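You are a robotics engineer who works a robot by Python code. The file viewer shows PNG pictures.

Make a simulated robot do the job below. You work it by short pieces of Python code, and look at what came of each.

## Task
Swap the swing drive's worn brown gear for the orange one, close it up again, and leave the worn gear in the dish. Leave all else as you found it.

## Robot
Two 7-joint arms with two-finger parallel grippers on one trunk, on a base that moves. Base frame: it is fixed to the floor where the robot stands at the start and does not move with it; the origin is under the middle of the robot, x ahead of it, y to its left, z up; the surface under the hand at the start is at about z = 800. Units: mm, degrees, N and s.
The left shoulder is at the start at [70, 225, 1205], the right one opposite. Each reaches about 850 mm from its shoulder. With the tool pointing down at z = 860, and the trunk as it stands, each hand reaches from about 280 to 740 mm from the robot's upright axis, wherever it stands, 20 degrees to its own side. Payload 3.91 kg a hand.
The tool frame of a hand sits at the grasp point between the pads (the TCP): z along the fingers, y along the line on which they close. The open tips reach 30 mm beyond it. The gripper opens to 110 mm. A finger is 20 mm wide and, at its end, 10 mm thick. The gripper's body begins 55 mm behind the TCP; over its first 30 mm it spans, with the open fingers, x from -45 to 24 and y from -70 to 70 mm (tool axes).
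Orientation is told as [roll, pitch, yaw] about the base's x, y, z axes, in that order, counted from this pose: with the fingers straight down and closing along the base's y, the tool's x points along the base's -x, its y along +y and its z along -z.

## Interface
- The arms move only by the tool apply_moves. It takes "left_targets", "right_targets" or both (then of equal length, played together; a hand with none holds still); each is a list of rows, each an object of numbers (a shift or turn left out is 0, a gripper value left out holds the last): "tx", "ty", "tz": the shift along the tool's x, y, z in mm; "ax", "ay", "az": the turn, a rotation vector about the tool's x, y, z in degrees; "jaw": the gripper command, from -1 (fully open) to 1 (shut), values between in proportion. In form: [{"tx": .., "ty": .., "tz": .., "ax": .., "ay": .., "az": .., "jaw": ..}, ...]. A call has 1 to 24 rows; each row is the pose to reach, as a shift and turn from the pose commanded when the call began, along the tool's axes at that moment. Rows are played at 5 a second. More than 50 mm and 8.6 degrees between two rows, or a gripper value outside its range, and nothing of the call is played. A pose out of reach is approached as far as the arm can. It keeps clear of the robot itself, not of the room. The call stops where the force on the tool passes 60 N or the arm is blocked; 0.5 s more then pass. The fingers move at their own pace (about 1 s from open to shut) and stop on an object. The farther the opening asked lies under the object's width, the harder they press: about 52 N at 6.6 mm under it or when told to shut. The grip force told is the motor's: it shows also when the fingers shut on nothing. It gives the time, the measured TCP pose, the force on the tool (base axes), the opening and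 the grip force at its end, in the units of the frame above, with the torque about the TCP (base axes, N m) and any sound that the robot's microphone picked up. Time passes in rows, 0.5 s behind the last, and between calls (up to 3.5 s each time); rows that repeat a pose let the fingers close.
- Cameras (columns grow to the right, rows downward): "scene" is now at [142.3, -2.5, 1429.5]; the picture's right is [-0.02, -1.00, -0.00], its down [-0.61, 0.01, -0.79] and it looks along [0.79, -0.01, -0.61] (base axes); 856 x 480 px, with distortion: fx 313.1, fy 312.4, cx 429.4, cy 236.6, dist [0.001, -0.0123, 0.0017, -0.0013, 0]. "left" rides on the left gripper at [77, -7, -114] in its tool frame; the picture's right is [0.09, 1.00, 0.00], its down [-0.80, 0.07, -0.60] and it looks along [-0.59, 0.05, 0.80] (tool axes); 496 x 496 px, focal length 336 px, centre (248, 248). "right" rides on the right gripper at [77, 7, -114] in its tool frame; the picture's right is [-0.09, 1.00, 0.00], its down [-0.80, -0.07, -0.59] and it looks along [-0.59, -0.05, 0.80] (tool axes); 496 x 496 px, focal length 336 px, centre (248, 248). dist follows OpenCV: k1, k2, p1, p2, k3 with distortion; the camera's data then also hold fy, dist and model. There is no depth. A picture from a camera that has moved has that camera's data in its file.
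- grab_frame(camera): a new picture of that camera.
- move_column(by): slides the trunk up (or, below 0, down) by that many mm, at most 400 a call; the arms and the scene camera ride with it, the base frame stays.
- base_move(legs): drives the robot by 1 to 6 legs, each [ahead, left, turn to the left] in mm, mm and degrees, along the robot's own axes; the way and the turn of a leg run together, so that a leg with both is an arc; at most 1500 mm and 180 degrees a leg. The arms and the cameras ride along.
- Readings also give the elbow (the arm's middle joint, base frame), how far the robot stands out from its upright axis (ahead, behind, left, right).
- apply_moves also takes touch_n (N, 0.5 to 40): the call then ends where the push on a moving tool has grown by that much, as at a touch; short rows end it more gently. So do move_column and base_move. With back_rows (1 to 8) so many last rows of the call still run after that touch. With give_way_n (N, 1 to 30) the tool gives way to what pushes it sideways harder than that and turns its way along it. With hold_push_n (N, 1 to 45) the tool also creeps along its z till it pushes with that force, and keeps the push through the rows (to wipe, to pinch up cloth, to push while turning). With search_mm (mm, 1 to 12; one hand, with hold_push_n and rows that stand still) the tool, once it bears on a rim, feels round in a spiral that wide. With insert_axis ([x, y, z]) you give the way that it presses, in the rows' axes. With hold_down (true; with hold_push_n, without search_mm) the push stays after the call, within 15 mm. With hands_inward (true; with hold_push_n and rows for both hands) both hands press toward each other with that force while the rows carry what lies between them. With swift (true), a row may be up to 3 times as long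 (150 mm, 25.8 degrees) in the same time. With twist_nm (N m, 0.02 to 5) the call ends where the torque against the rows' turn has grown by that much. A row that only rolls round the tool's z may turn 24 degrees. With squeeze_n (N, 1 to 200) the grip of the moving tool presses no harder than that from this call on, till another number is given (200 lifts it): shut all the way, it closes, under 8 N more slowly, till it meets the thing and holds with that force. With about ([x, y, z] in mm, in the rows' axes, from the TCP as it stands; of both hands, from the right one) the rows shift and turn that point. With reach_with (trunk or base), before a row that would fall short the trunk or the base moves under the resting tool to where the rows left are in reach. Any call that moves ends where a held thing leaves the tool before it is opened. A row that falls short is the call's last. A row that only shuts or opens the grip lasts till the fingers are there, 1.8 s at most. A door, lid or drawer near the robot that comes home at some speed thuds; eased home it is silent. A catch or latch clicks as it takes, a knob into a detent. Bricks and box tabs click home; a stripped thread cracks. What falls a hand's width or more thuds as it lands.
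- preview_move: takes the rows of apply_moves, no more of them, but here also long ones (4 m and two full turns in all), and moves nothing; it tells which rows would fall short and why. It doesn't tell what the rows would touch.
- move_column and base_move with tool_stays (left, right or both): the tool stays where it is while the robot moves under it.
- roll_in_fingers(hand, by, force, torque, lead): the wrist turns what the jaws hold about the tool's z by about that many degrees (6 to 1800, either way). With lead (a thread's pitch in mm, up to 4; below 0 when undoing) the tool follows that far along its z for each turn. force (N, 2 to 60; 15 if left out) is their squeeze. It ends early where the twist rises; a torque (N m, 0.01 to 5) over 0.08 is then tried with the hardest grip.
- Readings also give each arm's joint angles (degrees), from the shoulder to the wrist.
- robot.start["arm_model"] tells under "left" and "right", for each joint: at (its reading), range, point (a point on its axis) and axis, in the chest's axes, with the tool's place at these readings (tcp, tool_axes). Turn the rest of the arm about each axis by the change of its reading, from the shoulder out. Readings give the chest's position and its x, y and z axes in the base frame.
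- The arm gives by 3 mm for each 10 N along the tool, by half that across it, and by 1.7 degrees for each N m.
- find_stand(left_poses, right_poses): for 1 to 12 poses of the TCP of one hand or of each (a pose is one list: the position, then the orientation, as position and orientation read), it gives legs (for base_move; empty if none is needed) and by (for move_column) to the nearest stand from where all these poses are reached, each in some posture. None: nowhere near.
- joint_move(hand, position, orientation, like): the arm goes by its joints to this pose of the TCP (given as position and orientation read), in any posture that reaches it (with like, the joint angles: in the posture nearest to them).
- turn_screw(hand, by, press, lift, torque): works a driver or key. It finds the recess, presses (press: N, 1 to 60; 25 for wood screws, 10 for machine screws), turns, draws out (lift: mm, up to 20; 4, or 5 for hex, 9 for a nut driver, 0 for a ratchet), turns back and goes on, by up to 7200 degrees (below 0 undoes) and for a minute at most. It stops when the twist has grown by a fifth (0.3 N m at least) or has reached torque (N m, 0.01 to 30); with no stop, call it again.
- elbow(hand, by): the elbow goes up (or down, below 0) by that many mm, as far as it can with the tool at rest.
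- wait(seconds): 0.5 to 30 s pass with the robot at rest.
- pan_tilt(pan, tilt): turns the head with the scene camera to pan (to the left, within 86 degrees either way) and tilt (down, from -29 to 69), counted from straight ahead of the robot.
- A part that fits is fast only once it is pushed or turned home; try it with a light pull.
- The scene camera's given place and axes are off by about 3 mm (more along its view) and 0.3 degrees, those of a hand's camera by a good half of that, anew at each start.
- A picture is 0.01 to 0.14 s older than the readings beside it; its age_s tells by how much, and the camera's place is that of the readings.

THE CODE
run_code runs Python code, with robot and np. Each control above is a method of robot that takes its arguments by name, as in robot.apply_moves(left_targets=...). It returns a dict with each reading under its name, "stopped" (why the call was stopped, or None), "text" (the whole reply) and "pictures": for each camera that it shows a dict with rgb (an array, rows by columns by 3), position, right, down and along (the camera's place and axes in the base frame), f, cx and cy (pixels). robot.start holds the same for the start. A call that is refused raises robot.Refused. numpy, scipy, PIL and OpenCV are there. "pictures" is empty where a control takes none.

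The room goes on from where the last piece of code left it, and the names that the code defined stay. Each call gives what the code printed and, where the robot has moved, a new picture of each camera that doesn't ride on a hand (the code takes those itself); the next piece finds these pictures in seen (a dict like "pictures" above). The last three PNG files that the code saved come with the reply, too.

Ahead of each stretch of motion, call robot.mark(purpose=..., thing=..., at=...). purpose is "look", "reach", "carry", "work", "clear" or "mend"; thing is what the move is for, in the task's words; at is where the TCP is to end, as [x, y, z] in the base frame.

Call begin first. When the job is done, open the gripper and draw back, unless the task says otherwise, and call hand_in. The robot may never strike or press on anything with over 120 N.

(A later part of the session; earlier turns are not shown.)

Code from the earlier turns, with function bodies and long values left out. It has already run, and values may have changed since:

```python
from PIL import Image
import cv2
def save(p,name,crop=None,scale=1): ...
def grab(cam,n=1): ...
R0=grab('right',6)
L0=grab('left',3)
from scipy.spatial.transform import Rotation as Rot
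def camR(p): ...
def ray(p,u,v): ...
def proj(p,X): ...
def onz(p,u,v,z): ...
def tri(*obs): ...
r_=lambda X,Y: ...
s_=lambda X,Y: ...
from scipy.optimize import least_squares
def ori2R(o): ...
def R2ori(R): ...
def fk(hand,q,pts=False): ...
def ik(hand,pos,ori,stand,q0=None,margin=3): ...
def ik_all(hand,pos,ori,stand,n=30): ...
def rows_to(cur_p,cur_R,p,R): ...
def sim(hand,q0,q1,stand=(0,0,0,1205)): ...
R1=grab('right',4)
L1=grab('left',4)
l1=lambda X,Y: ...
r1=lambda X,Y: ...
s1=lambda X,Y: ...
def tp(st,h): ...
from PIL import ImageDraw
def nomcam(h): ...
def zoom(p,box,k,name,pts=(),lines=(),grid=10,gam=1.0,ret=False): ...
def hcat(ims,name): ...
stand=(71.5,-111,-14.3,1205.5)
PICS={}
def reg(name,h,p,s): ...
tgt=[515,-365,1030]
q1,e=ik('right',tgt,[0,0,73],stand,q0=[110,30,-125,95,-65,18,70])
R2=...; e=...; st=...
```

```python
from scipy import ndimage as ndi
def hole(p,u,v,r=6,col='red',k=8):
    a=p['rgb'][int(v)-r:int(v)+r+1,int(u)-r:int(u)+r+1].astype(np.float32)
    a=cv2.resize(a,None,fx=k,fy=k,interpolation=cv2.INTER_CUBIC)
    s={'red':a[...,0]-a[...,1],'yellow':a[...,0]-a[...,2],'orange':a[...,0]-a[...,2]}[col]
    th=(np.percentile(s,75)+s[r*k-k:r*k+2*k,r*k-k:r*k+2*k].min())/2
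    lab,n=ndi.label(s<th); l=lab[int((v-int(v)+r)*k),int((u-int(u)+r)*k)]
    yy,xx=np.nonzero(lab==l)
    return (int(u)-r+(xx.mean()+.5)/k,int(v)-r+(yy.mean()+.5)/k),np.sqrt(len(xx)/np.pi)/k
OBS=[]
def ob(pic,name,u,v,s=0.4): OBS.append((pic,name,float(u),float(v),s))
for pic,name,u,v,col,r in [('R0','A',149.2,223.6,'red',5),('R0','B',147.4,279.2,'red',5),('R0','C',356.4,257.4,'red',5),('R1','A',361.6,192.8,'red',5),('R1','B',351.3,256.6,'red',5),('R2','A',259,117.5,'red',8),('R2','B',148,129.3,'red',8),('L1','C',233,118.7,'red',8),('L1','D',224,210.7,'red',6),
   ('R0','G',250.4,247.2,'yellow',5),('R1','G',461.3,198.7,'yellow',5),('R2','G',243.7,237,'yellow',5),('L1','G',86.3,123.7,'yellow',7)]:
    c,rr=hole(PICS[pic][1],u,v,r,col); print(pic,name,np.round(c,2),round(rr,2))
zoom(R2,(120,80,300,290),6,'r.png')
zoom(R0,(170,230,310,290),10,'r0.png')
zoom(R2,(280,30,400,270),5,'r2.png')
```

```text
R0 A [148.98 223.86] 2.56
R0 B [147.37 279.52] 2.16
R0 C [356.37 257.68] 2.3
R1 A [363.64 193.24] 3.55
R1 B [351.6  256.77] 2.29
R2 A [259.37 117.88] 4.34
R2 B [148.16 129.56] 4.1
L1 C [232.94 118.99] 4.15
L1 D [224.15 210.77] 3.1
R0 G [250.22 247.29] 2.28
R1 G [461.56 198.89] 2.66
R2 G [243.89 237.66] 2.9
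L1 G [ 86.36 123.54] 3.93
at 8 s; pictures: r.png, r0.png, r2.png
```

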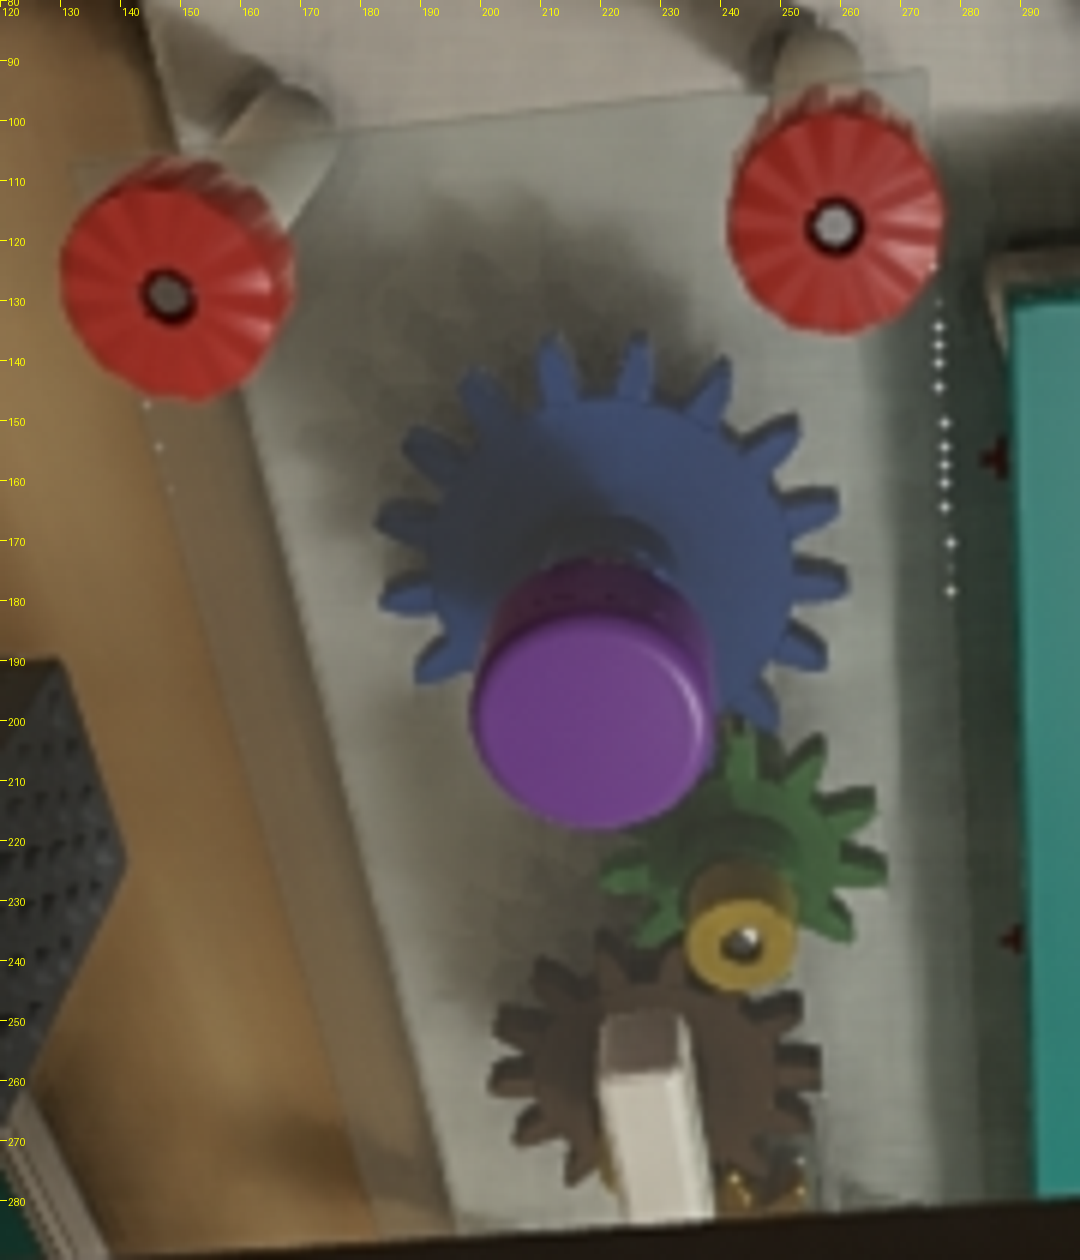

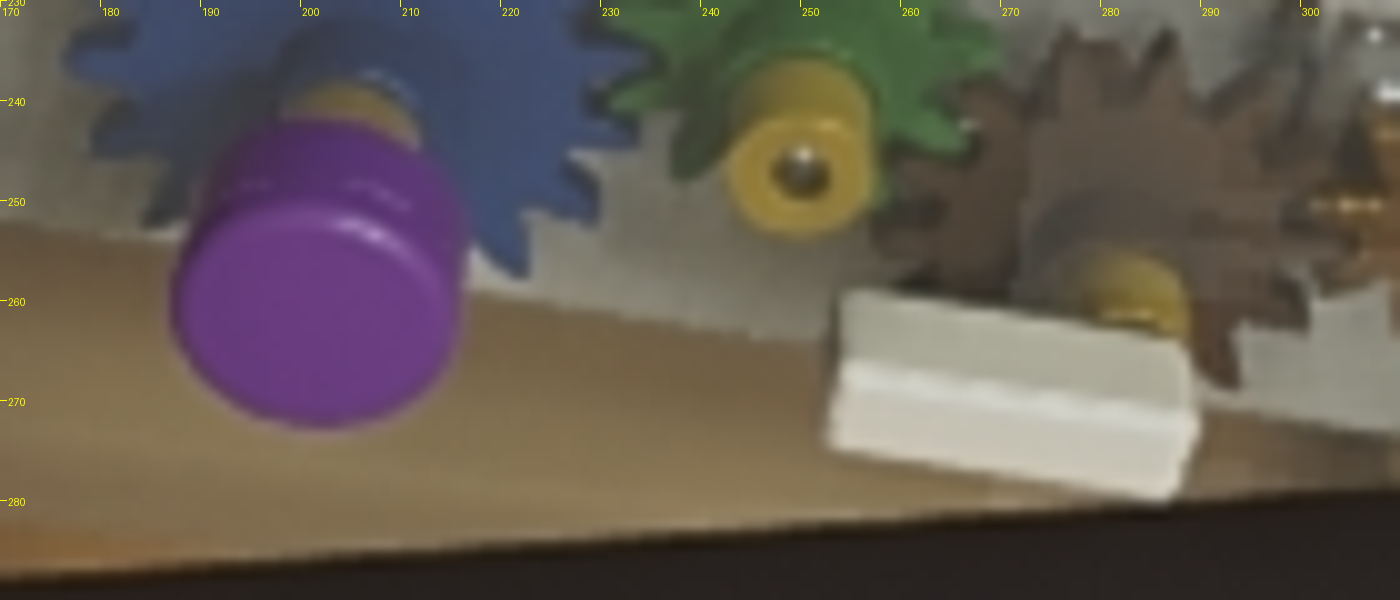

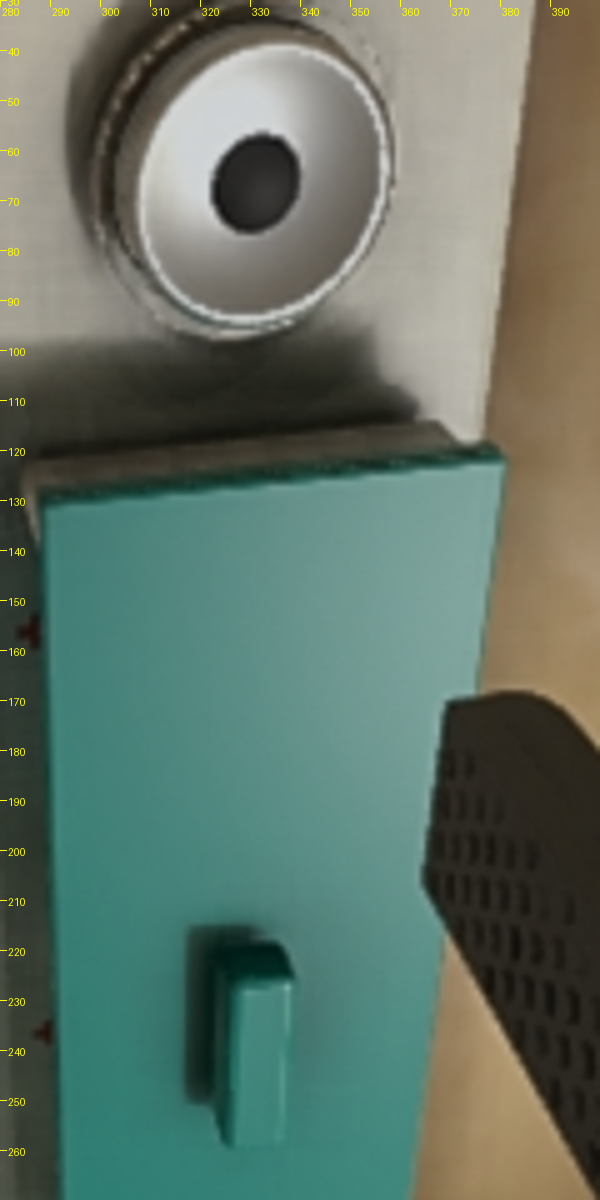

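```python
OBS=[]
for a in [('R0','A',148.98,223.86),('R0','B',147.37,279.52),('R0','C',356.37,257.68),('R1','A',361.8,193.0),('R1','B',351.6,256.77),('R2','A',259.37,117.88),('R2','B',148.16,129.56),('L1','C',232.94,118.99),('L1','D',224.15,210.77),
 ('R0','G',250.1,247.3),('R1','G',461.56,198.89),('R2','G',243.7,237.4),('L1','G',86.36,123.54)]: ob(*a)
for a in [('R0','K',201.6,261.8),('R2','K',218.4,200.4),('R0','spk',149.2,142.2),('R1','spk',337.7,110.2),('R2','spk',331.2,66.6),
 ('R0','tfr',180.8,189),('R1','tfr',377.3,152),('R2','tfr',288.8,131),('R0','tnr',186.8,120.8),('R1','tnr',390.7,70.7),('R2','tnr',381,122.2),
 ('R0','tfl',365.4,221.8),('L1','tfl',253,76.3),('R0','P',315.2,252.4),('L1','P',196.5,138.8),
 ('R0','H1',252.9,274.3),('R2','H1',220.3,258.8),('L1','H1',89.3,161.3),('R0','H2',287.3,279.8),('L1','H2',143.5,166.5),('R0','H3',254.2,266.7),('R2','H3',235.3,258.2),('L1','H3',87.5,147.3),
 ('R0','cnr',140.8,203.8),('R2','cnr',274.3,91.3),('R1','cnr',344.7,173.5),('R2','cfr',131.5,107.0),('L1','cnl',250.7,98.3),('L1','cfl',238,216)]: ob(*a,s=0.8)
# features fixed on the hand: (hand, name, side, u, v)
HF=[('left','tipn',-1,129.7,176.2),('left','tipf',-1,135.0,212.8),('left','tipn',1,367.3,195.2),('left','tipf',1,355.3,228.5),
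    ('right','tipn',-1,130.0,189.3),('right','tipf',-1,141.4,224),('right','tipn',1,369.2,170.2),('right','tipf',1,364.2,206.5),
    ('left','s1',-1,46,306.5),('left','s2',-1,144,312.5),('left','s2',1,370.5,325.5),('left','s1',1,459,330.5),
    ('right','s1',-1,36,320.5),('right','s2',-1,126,315.5),('right','s2',1,358,301.5),('right','s1',1,458,295.5)]
NOM={h:(nomcam(h)['position'],camR(nomcam(h))) for h in ('left','right')}
def pose0(name):
    h,p,t,R,w=PICS[name]; c,Rc=NOM[h]
    R2_=camR(p)@Rc.T; Rm=Rot.from_matrix([R,R2_]).mean().as_matrix()
    return (t+(p['position']-Rm@c))/2,Rm
for n in PICS:
    h,p,t,R,w=PICS[n]; print(n,R.T@(p['position']-t),Rot.from_matrix(R.T@camR(p)@NOM[h][1].T).as_rotvec(degrees=True))
PT={};HE={h:np.zeros(6) for h in NOM};PC={}
def mkcam(t,R,h,he=None):
    he=HE[h] if he is None else he; c,Rc=NOM[h]
    Rw=R@Rot.from_rotvec(np.radians(he[3:])).as_matrix()@Rc
    return dict(position=t+R@(c+he[:3]),right=Rw[:,0],down=Rw[:,1],along=Rw[:,2],f=336.3,cx=248.,cy=248.)
def pj(c,X):
    v=(np.asarray(X)-c['position']); z=v@c['along']; return np.array([v@c['right']/z*336.3+248,v@c['down']/z*336.3+248]).T
def ppose(n):
    t,R=pose0(n); d=PC.get(n,np.zeros(6)); return t+d[:3],Rot.from_rotvec(np.radians(d[3:])).as_matrix()@R
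def cam(n):
    c=mkcam(*ppose(n),PICS[n][0]); c['rgb']=PICS[n][1]['rgb']; return c
SAMEZ=[['A','B','C','D'],['cnr','cfr','cnl','cfl'],['H1','H2','H3'],['tfr','tnr','tfl']]
def BA(show=True,names=None):
    pn=sorted({o[1] for o in OBS}); cn=sorted({o[0] for o in OBS}); P0={n:pose0(n) for n in cn}
    for n in pn:
        if n not in PT:
            o=[x for x in OBS if x[1]==n]
            PT[n]=tri(*[(cam(x[0]),x[2],x[3]) for x in o])[0] if len(o)>1 else onz(cam(o[0][0]),o[0][2],o[0][3],890)
    x0=np.r_[HE['left'],HE['right'],[9.5,24,17,30,-58,0],np.concatenate([PC.get(n,np.zeros(6)) for n in cn]),np.concatenate([PT[n] for n in pn])]
    def un(x): return {'left':x[:6],'right':x[6:12]},x[12:18],{n:x[18+6*i:24+6*i] for i,n in enumerate(cn)},{n:x[18+6*len(cn)+3*i:][:3] for i,n in enumerate(pn)}
    def f(x):
        he,g,pc,pt=un(x); r=[]
        cs={n:mkcam(P0[n][0]+pc[n][:3],Rot.from_rotvec(np.radians(pc[n][3:])).as_matrix()@P0[n][1],PICS[n][0],he[PICS[n][0]]) for n in cn}
        for p,n,u,v,s in OBS: r.append((pj(cs[p],pt[n])-[u,v])/s)
        ch={h:mkcam(np.zeros(3),np.eye(3),h,he[h]) for h in he}
        for h,n,s,u,v in HF:
            if n[0]=='s': continue
            X={'tipn':[g[0],54.95*s,30+g[5]],'tipf':[-g[0],54.95*s,30+g[5]]}[n]
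            r.append((pj(ch[h],X)-[u,v])/0.6)
        r.append((g-[9.5,24,17,30,-58,0])/[1,1,1,1,1,.5])
        for h in he: r.append(he[h]/[1.5,1.5,1.5,.25,.25,.25])
        for n in cn: r.append(pc[n]/[.45,.45,.45,.1,.1,.1])
        for grp in SAMEZ:
            z=np.array([pt[n][2] for n in grp if n in pt]); r.append((z-z.mean())/0.3)
        return np.concatenate(r)
    r=least_squares(f,x0,loss='soft_l1',f_scale=2); he,g,pc,pt=un(r.x); HE.update(he);PC.update(pc);PT.update(pt)
    if show:
        print('cost',round(r.cost,1),'HE',he,g)
        for n in (names or pn): print(n,pt[n])
        for i,o in enumerate(OBS):
            e=r.fun[2*i:2*i+2]
            if np.abs(e).max()>2: print('res',o,e*o[4])
        for n in cn: print(n,pc[n])
BA()
for a,b in ('AB','CD','AC','BD','AD','BC'): d=PT[b]-PT[a]; print(a,b,np.linalg.norm(d[:2]).round(2),np.degrees(np.arctan2(d[1],d[0])).round(2))
```

```text
L0 [  76.89   -5.13 -113.8 ] [-0.1  -0.06 -0.07]
R0 [  77.59    7.64 -115.72] [0.12 0.1  0.15]
L1 [  77.73   -4.95 -115.38] [ 0.08 -0.    0.03]
R1 [  75.79    6.46 -115.8 ] [-0.14  0.07 -0.17]
R2 [  77.14    7.72 -114.63] [ 0.07 -0.18  0.  ]
cost 15.8 HE {'left': array([ 0.89, -0.03,  1.34,  0.02,  0.15,  0.1 ]), 'right': array([-1.93, -0.68,  0.72,  0.09,  0.23,  0.02])} [  9.51  24.    17.    30.   -58.    -0.22]
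A [ 505.06 -369.61  892.83]
B [ 583.74 -392.49  892.78]
C [ 571.31 -141.03  892.76]
D [ 649.69 -163.95  892.79]
G [ 560.6  -264.22  872.46]
H1 [ 584.74 -263.79  894.59]
H2 [ 596.6  -221.65  894.61]
H3 [ 572.8  -260.04  894.64]
K [ 559.94 -321.09  895.16]
P [ 594.99 -181.34  847.42]
cfl [ 667.93 -154.79  874.3 ]
cfr [ 593.46 -408.63  874.3 ]
cnl [ 562.69 -125.52  874.3 ]
cnr [ 489.09 -378.82  874.3 ]
spk [ 438.64 -367.99  825.45]
tfl [ 551.41 -121.41  848.77]
tfr [ 488.16 -338.44  848.75]
tnr [ 413.04 -316.66  848.77]
res ('R2', 'H3', 235.3, 258.2, 0.8) [-1.83  0.24]
L1 [-0.13 -0.16 -0.02 -0.01  0.02 -0.01]
R0 [-0.17  0.14  0.    0.02  0.02  0.01]
R1 [-0.03  0.31 -0.15  0.03  0.04 -0.  ]
R2 [ 0.35 -0.28  0.17 -0.01 -0.06  0.02]
A B 81.94 -16.21
C D 81.67 -16.3
A C 237.99 73.84
B D 237.86 73.9
A D 251.42 54.88
B C 251.77 92.83
at 8 s; pictures: none, as the robot has not moved
```

```python
def circ(c,X,r,z=None,n=48):
    X=np.array(X,float); z=X[2] if z is None else z; a=np.linspace(0,2*np.pi,n+1)
    return pj(c,np.c_[X[0]+r*np.cos(a),X[1]+r*np.sin(a),np.full(n+1,z)])
ims=[]
for n,box in (('R2',(190,160,250,225)),('R0',(178,228,228,278)),('L1',(0,105,50,170))):
    c=cam(n); ims.append(zoom(c,box,10,None,lines=[circ(c,PT['K'],15,894),circ(c,PT['K'],15,879)],ret=True))
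hcat(ims,'a.png')
ims=[]
for n,k,box in (('R2','B',(123,100,175,152)),('R1','B',(332,232,372,272)),('L1','D',(202,184,246,228))):
    c=cam(n); ims.append(zoom(c,box,12,None,lines=[circ(c,PT[k],12,891),circ(c,PT[k],12,880)],ret=True))
hcat(ims,'b.png')
```

```text
at 8 s; pictures: a.png, b.png
```

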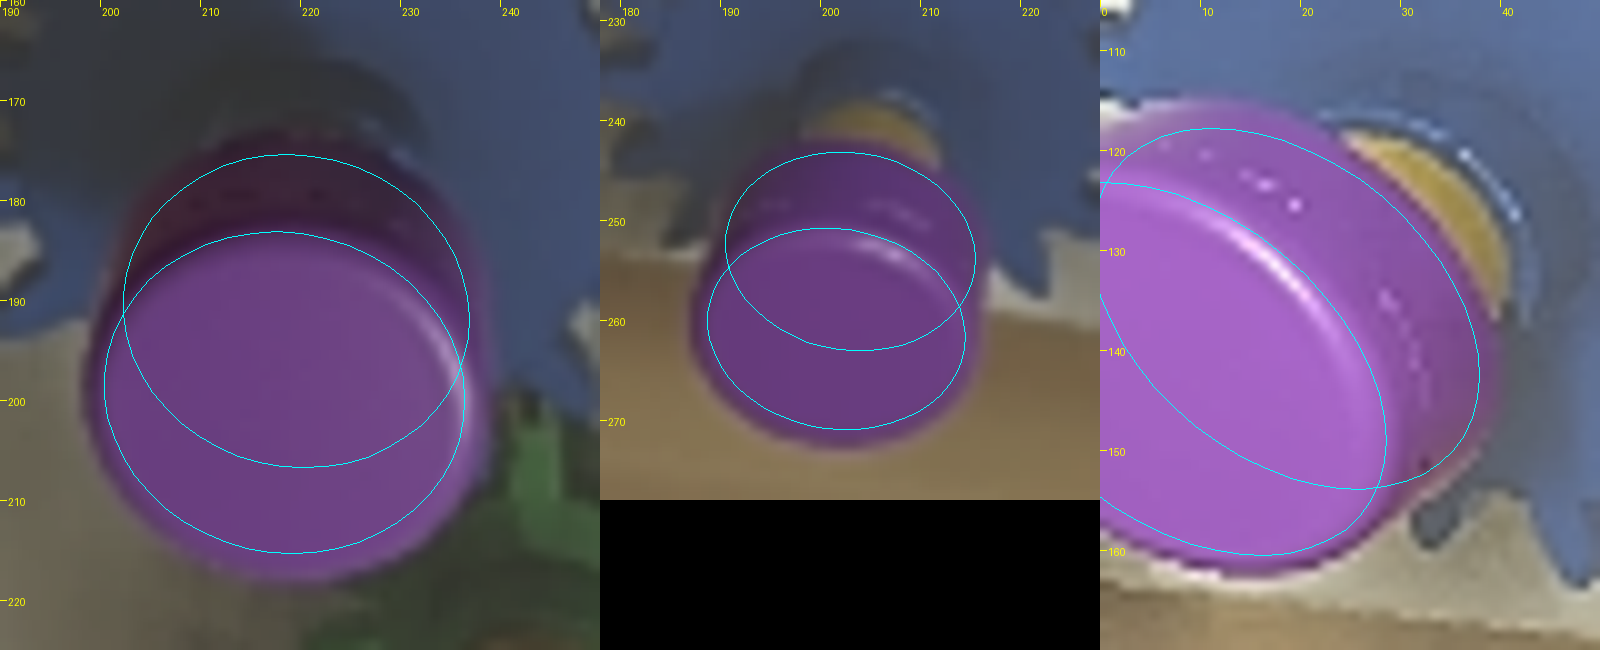

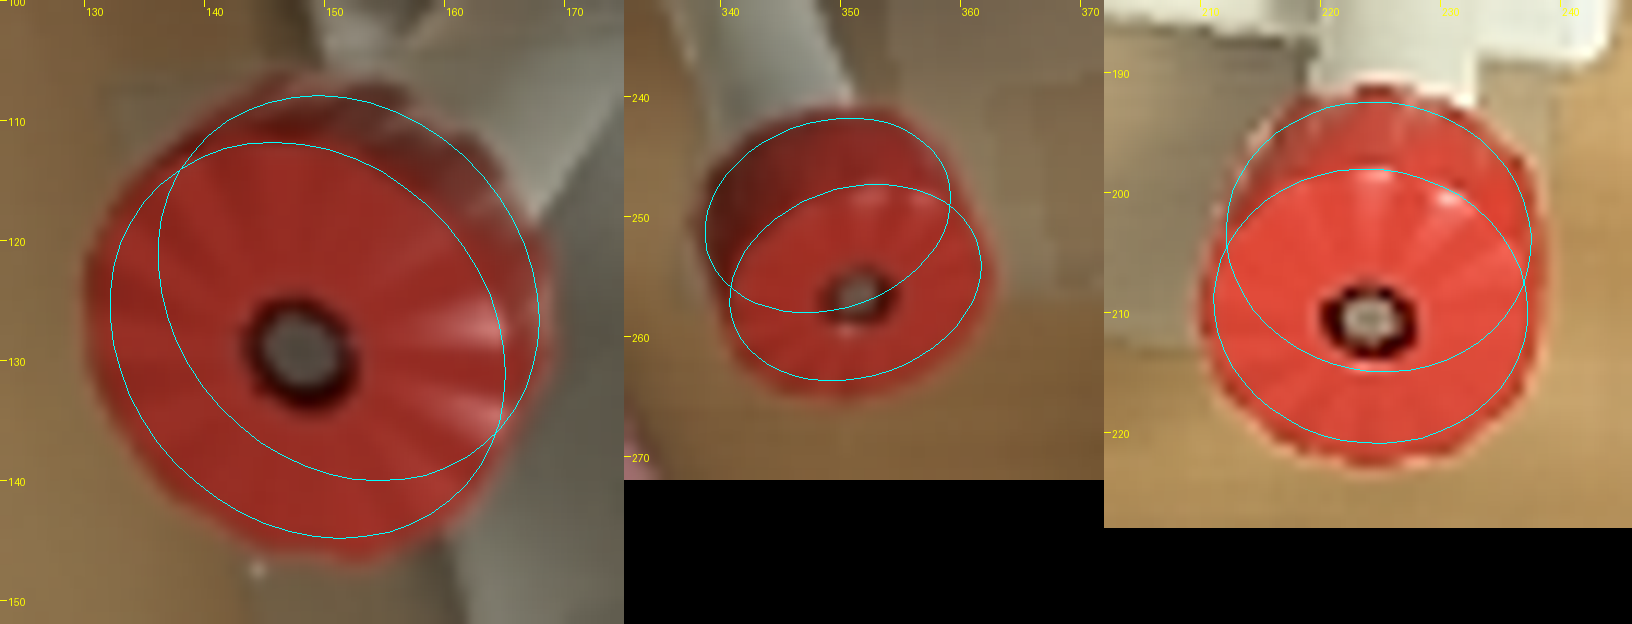

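```python
CMD={'right':[np.array([515,-365,1030.]),ori2R([0,0,73])],'left':[np.array([579.3,-130.9,1047.8]),ori2R([0.1,0.1,-14.1])]}
JAW={'left':-1.,'right':-1.}
def jw(w): return float(np.clip(1-w/55.,-1,1))
def asR(o): return ori2R([0,0,o]) if np.isscalar(o) else (np.array(o) if np.shape(o)==(3,3) else ori2R(o))
def plan(h,wps,ori=None,w=None,step=38,astep=7.5,n=None,blend=25,rot=(0,1),jr=(0,1)):
    """smooth rows through the way points; the turn and the opening run along with the way"""
    p0,R0_=CMD[h]; P=[p0]+[np.array(x,float) for x in wps]; R1_=R0_ if ori is None else asR(ori)
    pts=[P[0]]
    for i in range(1,len(P)-1):
        a,b=P[i-1]-P[i],P[i+1]-P[i]; la,lb=np.linalg.norm(a),np.linalg.norm(b)
        A=P[i]+a/la*min(blend,la/2); B=P[i]+b/lb*min(blend,lb/2)
        pts+=[(1-s)**2*A+2*s*(1-s)*P[i]+s*s*B for s in np.linspace(0,1,9)]
    pts=np.array(pts+[P[-1]]); S=np.r_[0,np.cumsum(np.linalg.norm(np.diff(pts,axis=0),axis=1))]
    rv=Rot.from_matrix(R0_.T@R1_).as_rotvec(); ang=np.degrees(np.linalg.norm(rv))
    def prof(m):
        v=np.minimum(1,np.minimum((np.arange(m)+1)/2.2,(m-np.arange(m))/3.0)); return np.cumsum(v)/v.sum()
    fr=lambda s,r:np.clip((s-r[0])/(r[1]-r[0]),0,1)
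    m=n or 2
    while True:
        s=prof(m)
        if np.diff(np.r_[0,s]).max()*S[-1]<=step and np.diff(np.r_[0,fr(s,rot)]).max()*ang<=astep: break
        m+=1
    out=[]
    for si in s:
        p=np.array([np.interp(si*S[-1],S,pts[:,k]) for k in range(3)]) if S[-1]>1e-6 else P[-1]
        j=None if w is None else JAW[h]+(jw(w)-JAW[h])*fr(si,jr)
        out.append((p,R0_@Rot.from_rotvec(rv*fr(si,rot)).as_matrix(),j))
    return out
def brief(s,hs=('left','right')):
    extra=[l for l in s['text'].split('\n') if not l.startswith(('left_','right_','trunk','robot x','stands','chest','head pan','time_s'))]
    for h in hs: print(h,s[h+'_position'],s[h+'_orientation'],'F',s[h+'_ft_force'],'M',s[h+'_moment'],'w',s[h+'_width'],'g',s[h+'_grasp_force'],'q',s[h+'_joint angles'])
    print('t',s['time_s'],'stopped:',s['stopped'],extra)
def sync(h,s=None): CMD[h]=list(tp(s or st,h))
def play(left=None,right=None,quiet=False,**kw):
    global st
    T={h:list(v) for h,v in (('left',left),('right',right)) if v}
    N=max(len(v) for v in T.values())
    for h in T: T[h]+=[T[h][-1]]*(N-len(T[h]))
    k=-(-N//24); cuts=np.linspace(0,N,k+1).astype(int)
    for a,b in zip(cuts[:-1],cuts[1:]):
        args={}
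        for h in T:
            rows=[]
            for p,R,j in T[h][a:b]:
                r=rows_to(*CMD[h],p,R)
                if j is not None: r['jaw']=float(j); JAW[h]=float(j)
                rows.append(r)
            args[h+'_targets']=rows
        st=robot.apply_moves(**args,**kw)
        for h in T:
            if st['stopped'] or any(x in kw for x in ('hold_push_n','give_way_n')): sync(h)
            else: CMD[h]=[np.array(T[h][b-1][0],float),T[h][b-1][1]]
        if st['stopped']: break
    if not quiet: brief(st,list(T))
    return st
def still(h,w=None,n=1): return [(CMD[h][0],CMD[h][1],None if w is None else jw(w))]*n
def shot(name,h,n=3):
    reg(name,h,grab(h,n),st); return cam(name)
K=PT['K']
robot.mark(purpose='reach',thing='purple knob',at=[K[0],K[1],911])
play(right=plan('right',[[K[0],K[1],975],[K[0],K[1],940]],ori=73.8,w=52))
c=shot('R3','right')
zoom(c,(120,0,400,280),5,'a.png',lines=[circ(c,K,17,894),circ(c,K,17,879)],pts=pj(c,np.array([PT[k] for k in 'ABG'])))
```

```text
right [558.5, -318.9, 938.5] [-0.1, 0.4, 73.9] F [-0.5, -0.4, 0.5] M [0.03, -0.02, 0.02] w 52.2 g 0.1 q [111.8, 16.3, -122.5, 87.2, -65.0, 21.6, 71.7]
t 9.5 stopped: None ["right joints allow a turn about the tool's z of: [110.0, -260.0]"]
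at 10 s; pictures: scene, a.png
```

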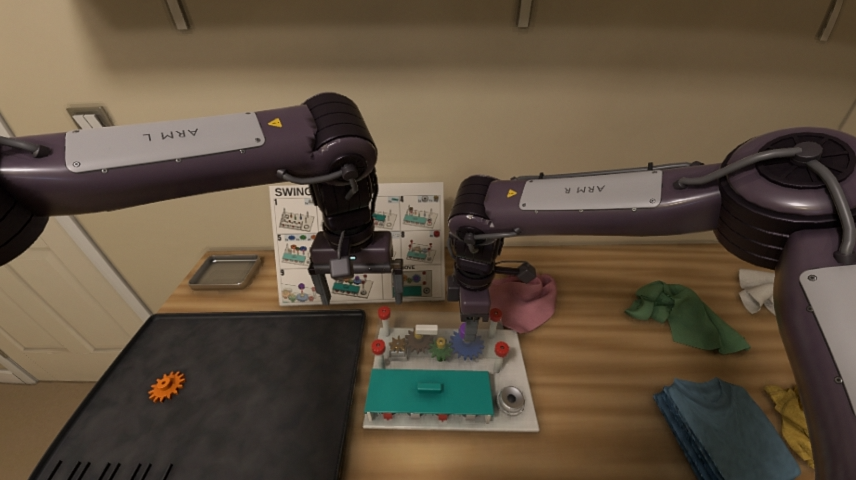

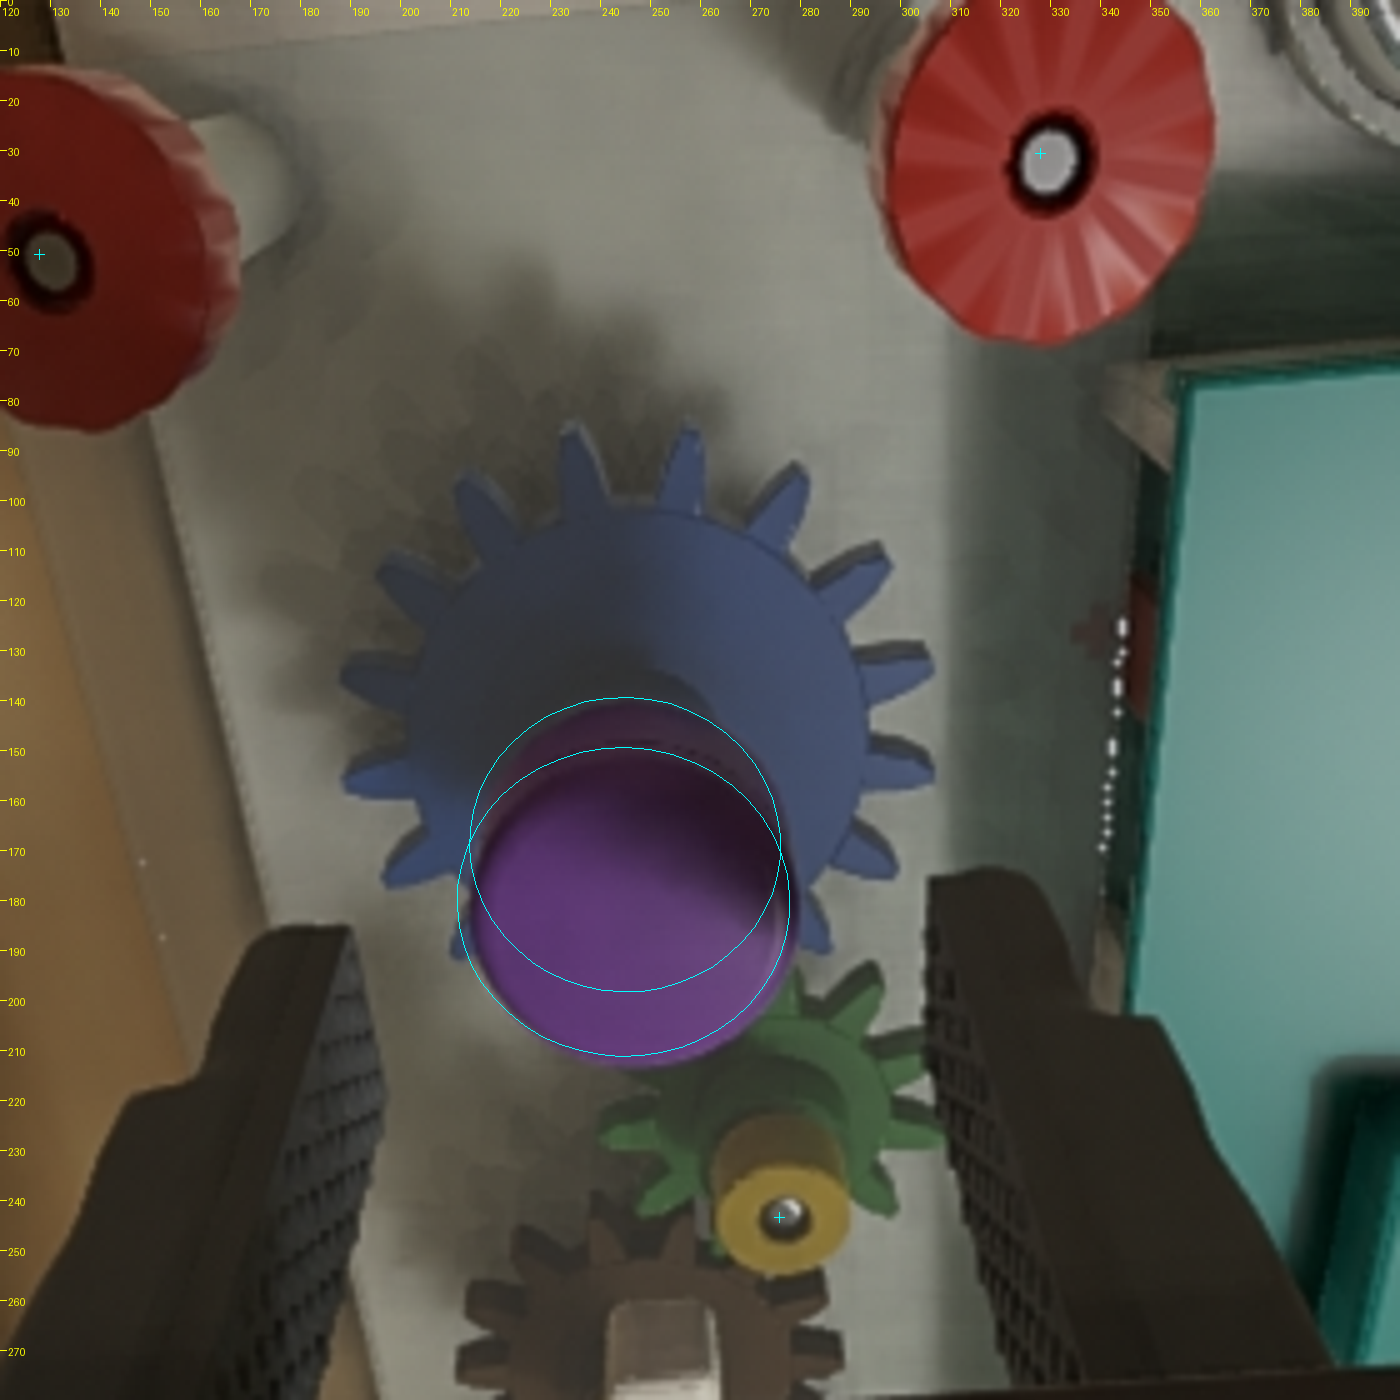

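```python
def addholes(n,names,col=None):
    c=cam(n)
    for k in names:
        u,v=pj(c,PT[k]); d=np.linalg.norm(PT[k]-c['position']); r=int(336/d*5.2)+1
        if not (r+2<u<494-r and r+2<v<275): print('out',k); continue
        q,rr=hole(c,u,v,r,col or ('yellow' if k in 'GY' else 'red')); q,rr=hole(c,*q,r,col or ('yellow' if k in 'GY' else 'red'))
        print(n,k,np.round(q,2),'pred',np.round([u,v],1),'r mm',round(rr*((PT[k]-c['position'])@c['along'])/336.3,2)); ob(n,k,*q)
addholes('R3','ABG'); ob('R3','K',246.7,182.2,.7); ob('R3','tfr',356.8,78,.8)
BA(names='ABCDGK')
OFF={}
def setoff(n):
    h=PICS[n][0]; t,R=ppose(n); OFF[h]=t-CMD[h][0]; print('true-cmd',OFF[h],'ori',R2ori(R),R2ori(CMD[h][1]))
setoff('R3')
```

```text
R3 A [330.38  32.63] pred [328.   30.7] r mm 3.37
R3 B [129.56  52.53] pred [127.9  50.9] r mm 3.47
R3 G [277.06 243.99] pred [275.9 243.4] r mm 3.01
cost 19.2 HE {'left': array([0.8 , 0.02, 1.26, 0.03, 0.2 , 0.11]), 'right': array([-1.81, -0.9 ,  0.72,  0.04,  0.2 , -0.03])} [  9.51  24.    17.    30.   -58.    -0.21]
A [ 504.75 -369.21  893.28]
B [ 583.59 -392.1   893.15]
C [ 570.99 -140.94  893.17]
D [ 649.22 -163.86  893.2 ]
G [ 560.23 -264.    872.85]
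K [ 559.22 -321.37  895.29]
res ('R2', 'H3', 235.3, 258.2, 0.8) [-1.83  0.24]
L1 [-0.2  -0.14 -0.02 -0.01  0.03 -0.02]
R0 [-0.23  0.11 -0.05  0.02  0.03 -0.  ]
R1 [-0.06  0.41 -0.17  0.03  0.05  0.01]
R2 [ 0.26 -0.01  0.19  0.01 -0.06  0.02]
R3 [ 0.23 -0.36  0.05 -0.   -0.01  0.02]
true-cmd [-1.49  1.72 -0.7 ] ori [-0.11  0.3  73.9 ] [ 0.   0.  73.8]
at 10 s; pictures: none, as the robot has not moved
```

```python
K=PT['K'].copy()
play(right=plan('right',[np.array([K[0],K[1],911.5])-OFF['right']],step=12))
c=shot('R4','right')
zoom(c,(120,0,400,280),5,'a.png',lines=[circ(c,K,17,894),circ(c,K,17,879)],pts=pj(c,np.array([PT[k] for k in 'ABG'])),gam=.7)
print(pose0('R4')[0],CMD['right'][0])
```

```text
right [560.2, -323.5, 911.1] [-0.1, 0.4, 73.9] F [-0.1, -0.3, 0.3] M [0.0, 0.01, 0.02] w 52.2 g 0.1 q [108.6, 15.9, -123.6, 85.7, -63.1, 19.4, 71.1]
t 10.6 stopped: None ["right joints allow a turn about the tool's z of: [110.0, -250.0]"]
[ 560.46 -323.74  911.51] [ 560.71 -323.1   912.2 ]
at 11 s; pictures: scene, a.png
```

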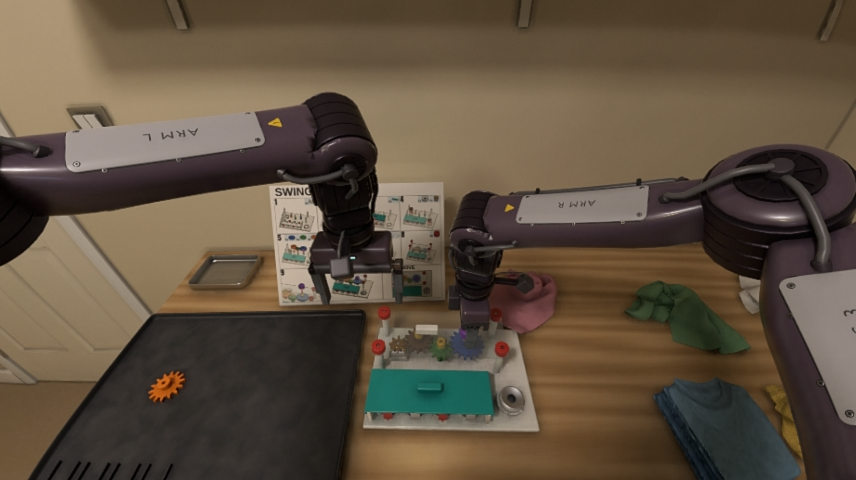

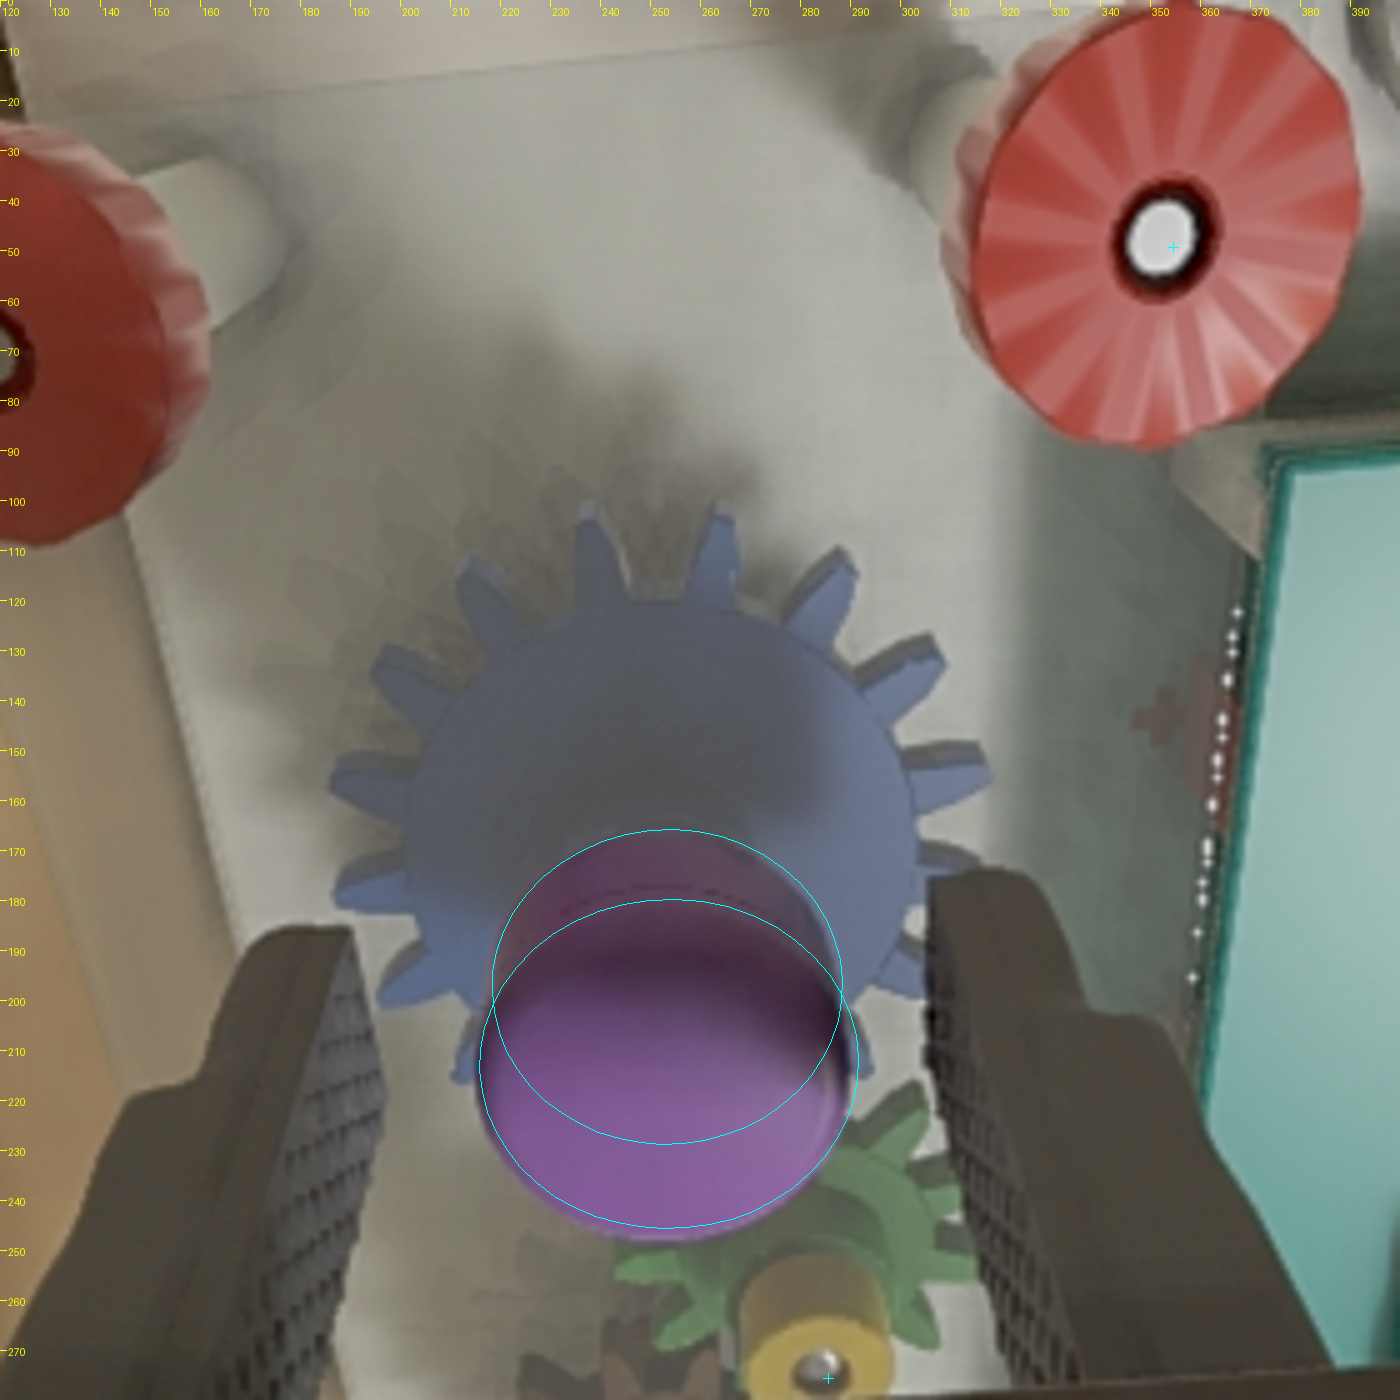

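```python
addholes('R4','AB'); ob('R4','G',284.4,274.2,.8); ob('R4','tfr',377.8,94.6,.8)
BA(names='ABCDGK'); setoff('R4')
ims=[]
for n,box in (('R4',(208,160,298,255)),('R3',(205,132,288,220))):
    c=cam(n); ims.append(zoom(c,box,9,None,lines=[circ(c,PT['K'],17,894.5),circ(c,PT['K'],17,878)],ret=True,gam=.6))
hcat(ims,'a.png')
t,R=ppose('R4'); print(R.T@(PT['K']-t))
```

```text
R4 A [353.08  47.87] pred [354.7  49.6] r mm 3.39
R4 B [115.76  70.7 ] pred [118.5  72.7] r mm 3.46
cost 22.0 HE {'left': array([0.85, 0.01, 1.31, 0.04, 0.17, 0.1 ]), 'right': array([-1.86, -0.72,  0.73,  0.09,  0.21, -0.  ])} [  9.51  24.    17.    30.   -58.    -0.22]
A [ 504.86 -369.42  893.15]
B [ 583.79 -392.44  893.03]
C [ 571.14 -141.05  893.04]
D [ 649.44 -163.95  893.08]
G [ 560.46 -264.21  872.56]
K [ 559.4  -321.58  895.14]
res ('R2', 'H3', 235.3, 258.2, 0.8) [-1.82  0.24]
L1 [-0.16 -0.18 -0.02 -0.01  0.02 -0.02]
R0 [-0.2   0.12 -0.02  0.02  0.02  0.  ]
R1 [-0.03  0.39 -0.14  0.03  0.04 -0.  ]
R2 [ 0.3  -0.19  0.21 -0.01 -0.05  0.01]
R3 [ 0.4  -0.65  0.08 -0.02 -0.    0.01]
R4 [-0.27  0.46 -0.1   0.02 -0.02  0.01]
true-cmd [-0.52 -0.18 -0.79] ori [-0.08  0.26 73.86] [ 0.   0.  73.8]
[-1.48  1.26 16.26]
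at 11 s; pictures: a.png
```

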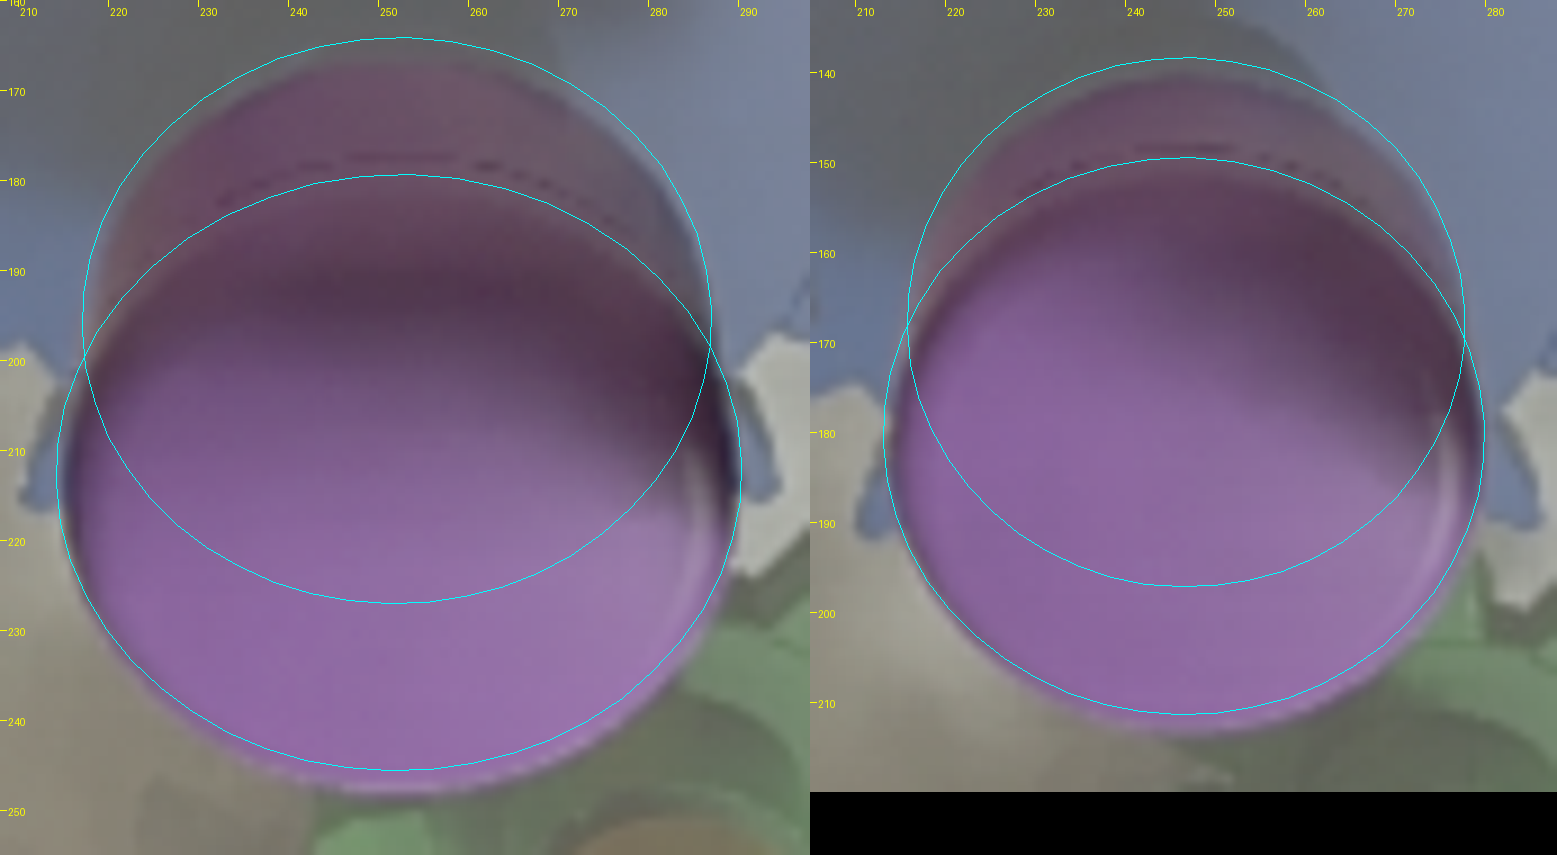

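```python
def tshift(h,d): return CMD[h][0]+CMD[h][1]@np.array(d,float)
p=tshift('right',[-2.0,1.2,0]); R=CMD['right'][1]
play(right=[(p,R,jw(42)),(p,R,1.0)],squeeze_n=40)
GK=p.copy(); shot('R5','right')
robot.mark(purpose='work',thing='purple knob',at=list(p+[0,0,25]))
play(right=[(p+[0,0,z],R,None) for z in (2,4,6,8)],touch_n=16)
c=shot('R6','right')
hcat([zoom(cam('R5'),(120,0,400,280),3,None,gam=.7,ret=True),zoom(c,(120,0,400,280),3,None,gam=.7,ret=True,pts=pj(c,np.array([PT[k] for k in 'ABG'])))],'a.png')
```

```text
right [559.4, -320.6, 912.2] [0.1, -0.1, 74.0] F [-0.7, 1.9, 0.8] M [0.03, -0.01, -0.03] w 32.8 g 36.2 q [108.5, 16.1, -123.3, 85.8, -63.1, 19.5, 71.1]
t 11.9 stopped: None ["right joints allow a turn about the tool's z of: [110.0, -260.0]"]
right [560.6, -320.7, 919.9] [0.2, -0.1, 73.9] F [-0.3, 0.0, 0.5] M [0.0, 0.03, -0.01] w 32.8 g 35.7 q [109.2, 16.1, -122.8, 86.0, -63.9, 20.2, 71.0]
t 13.0 stopped: None ["right joints allow a turn about the tool's z of: [110.0, -260.0]", 'heard: pop']
at 13 s; pictures: scene, a.png
```

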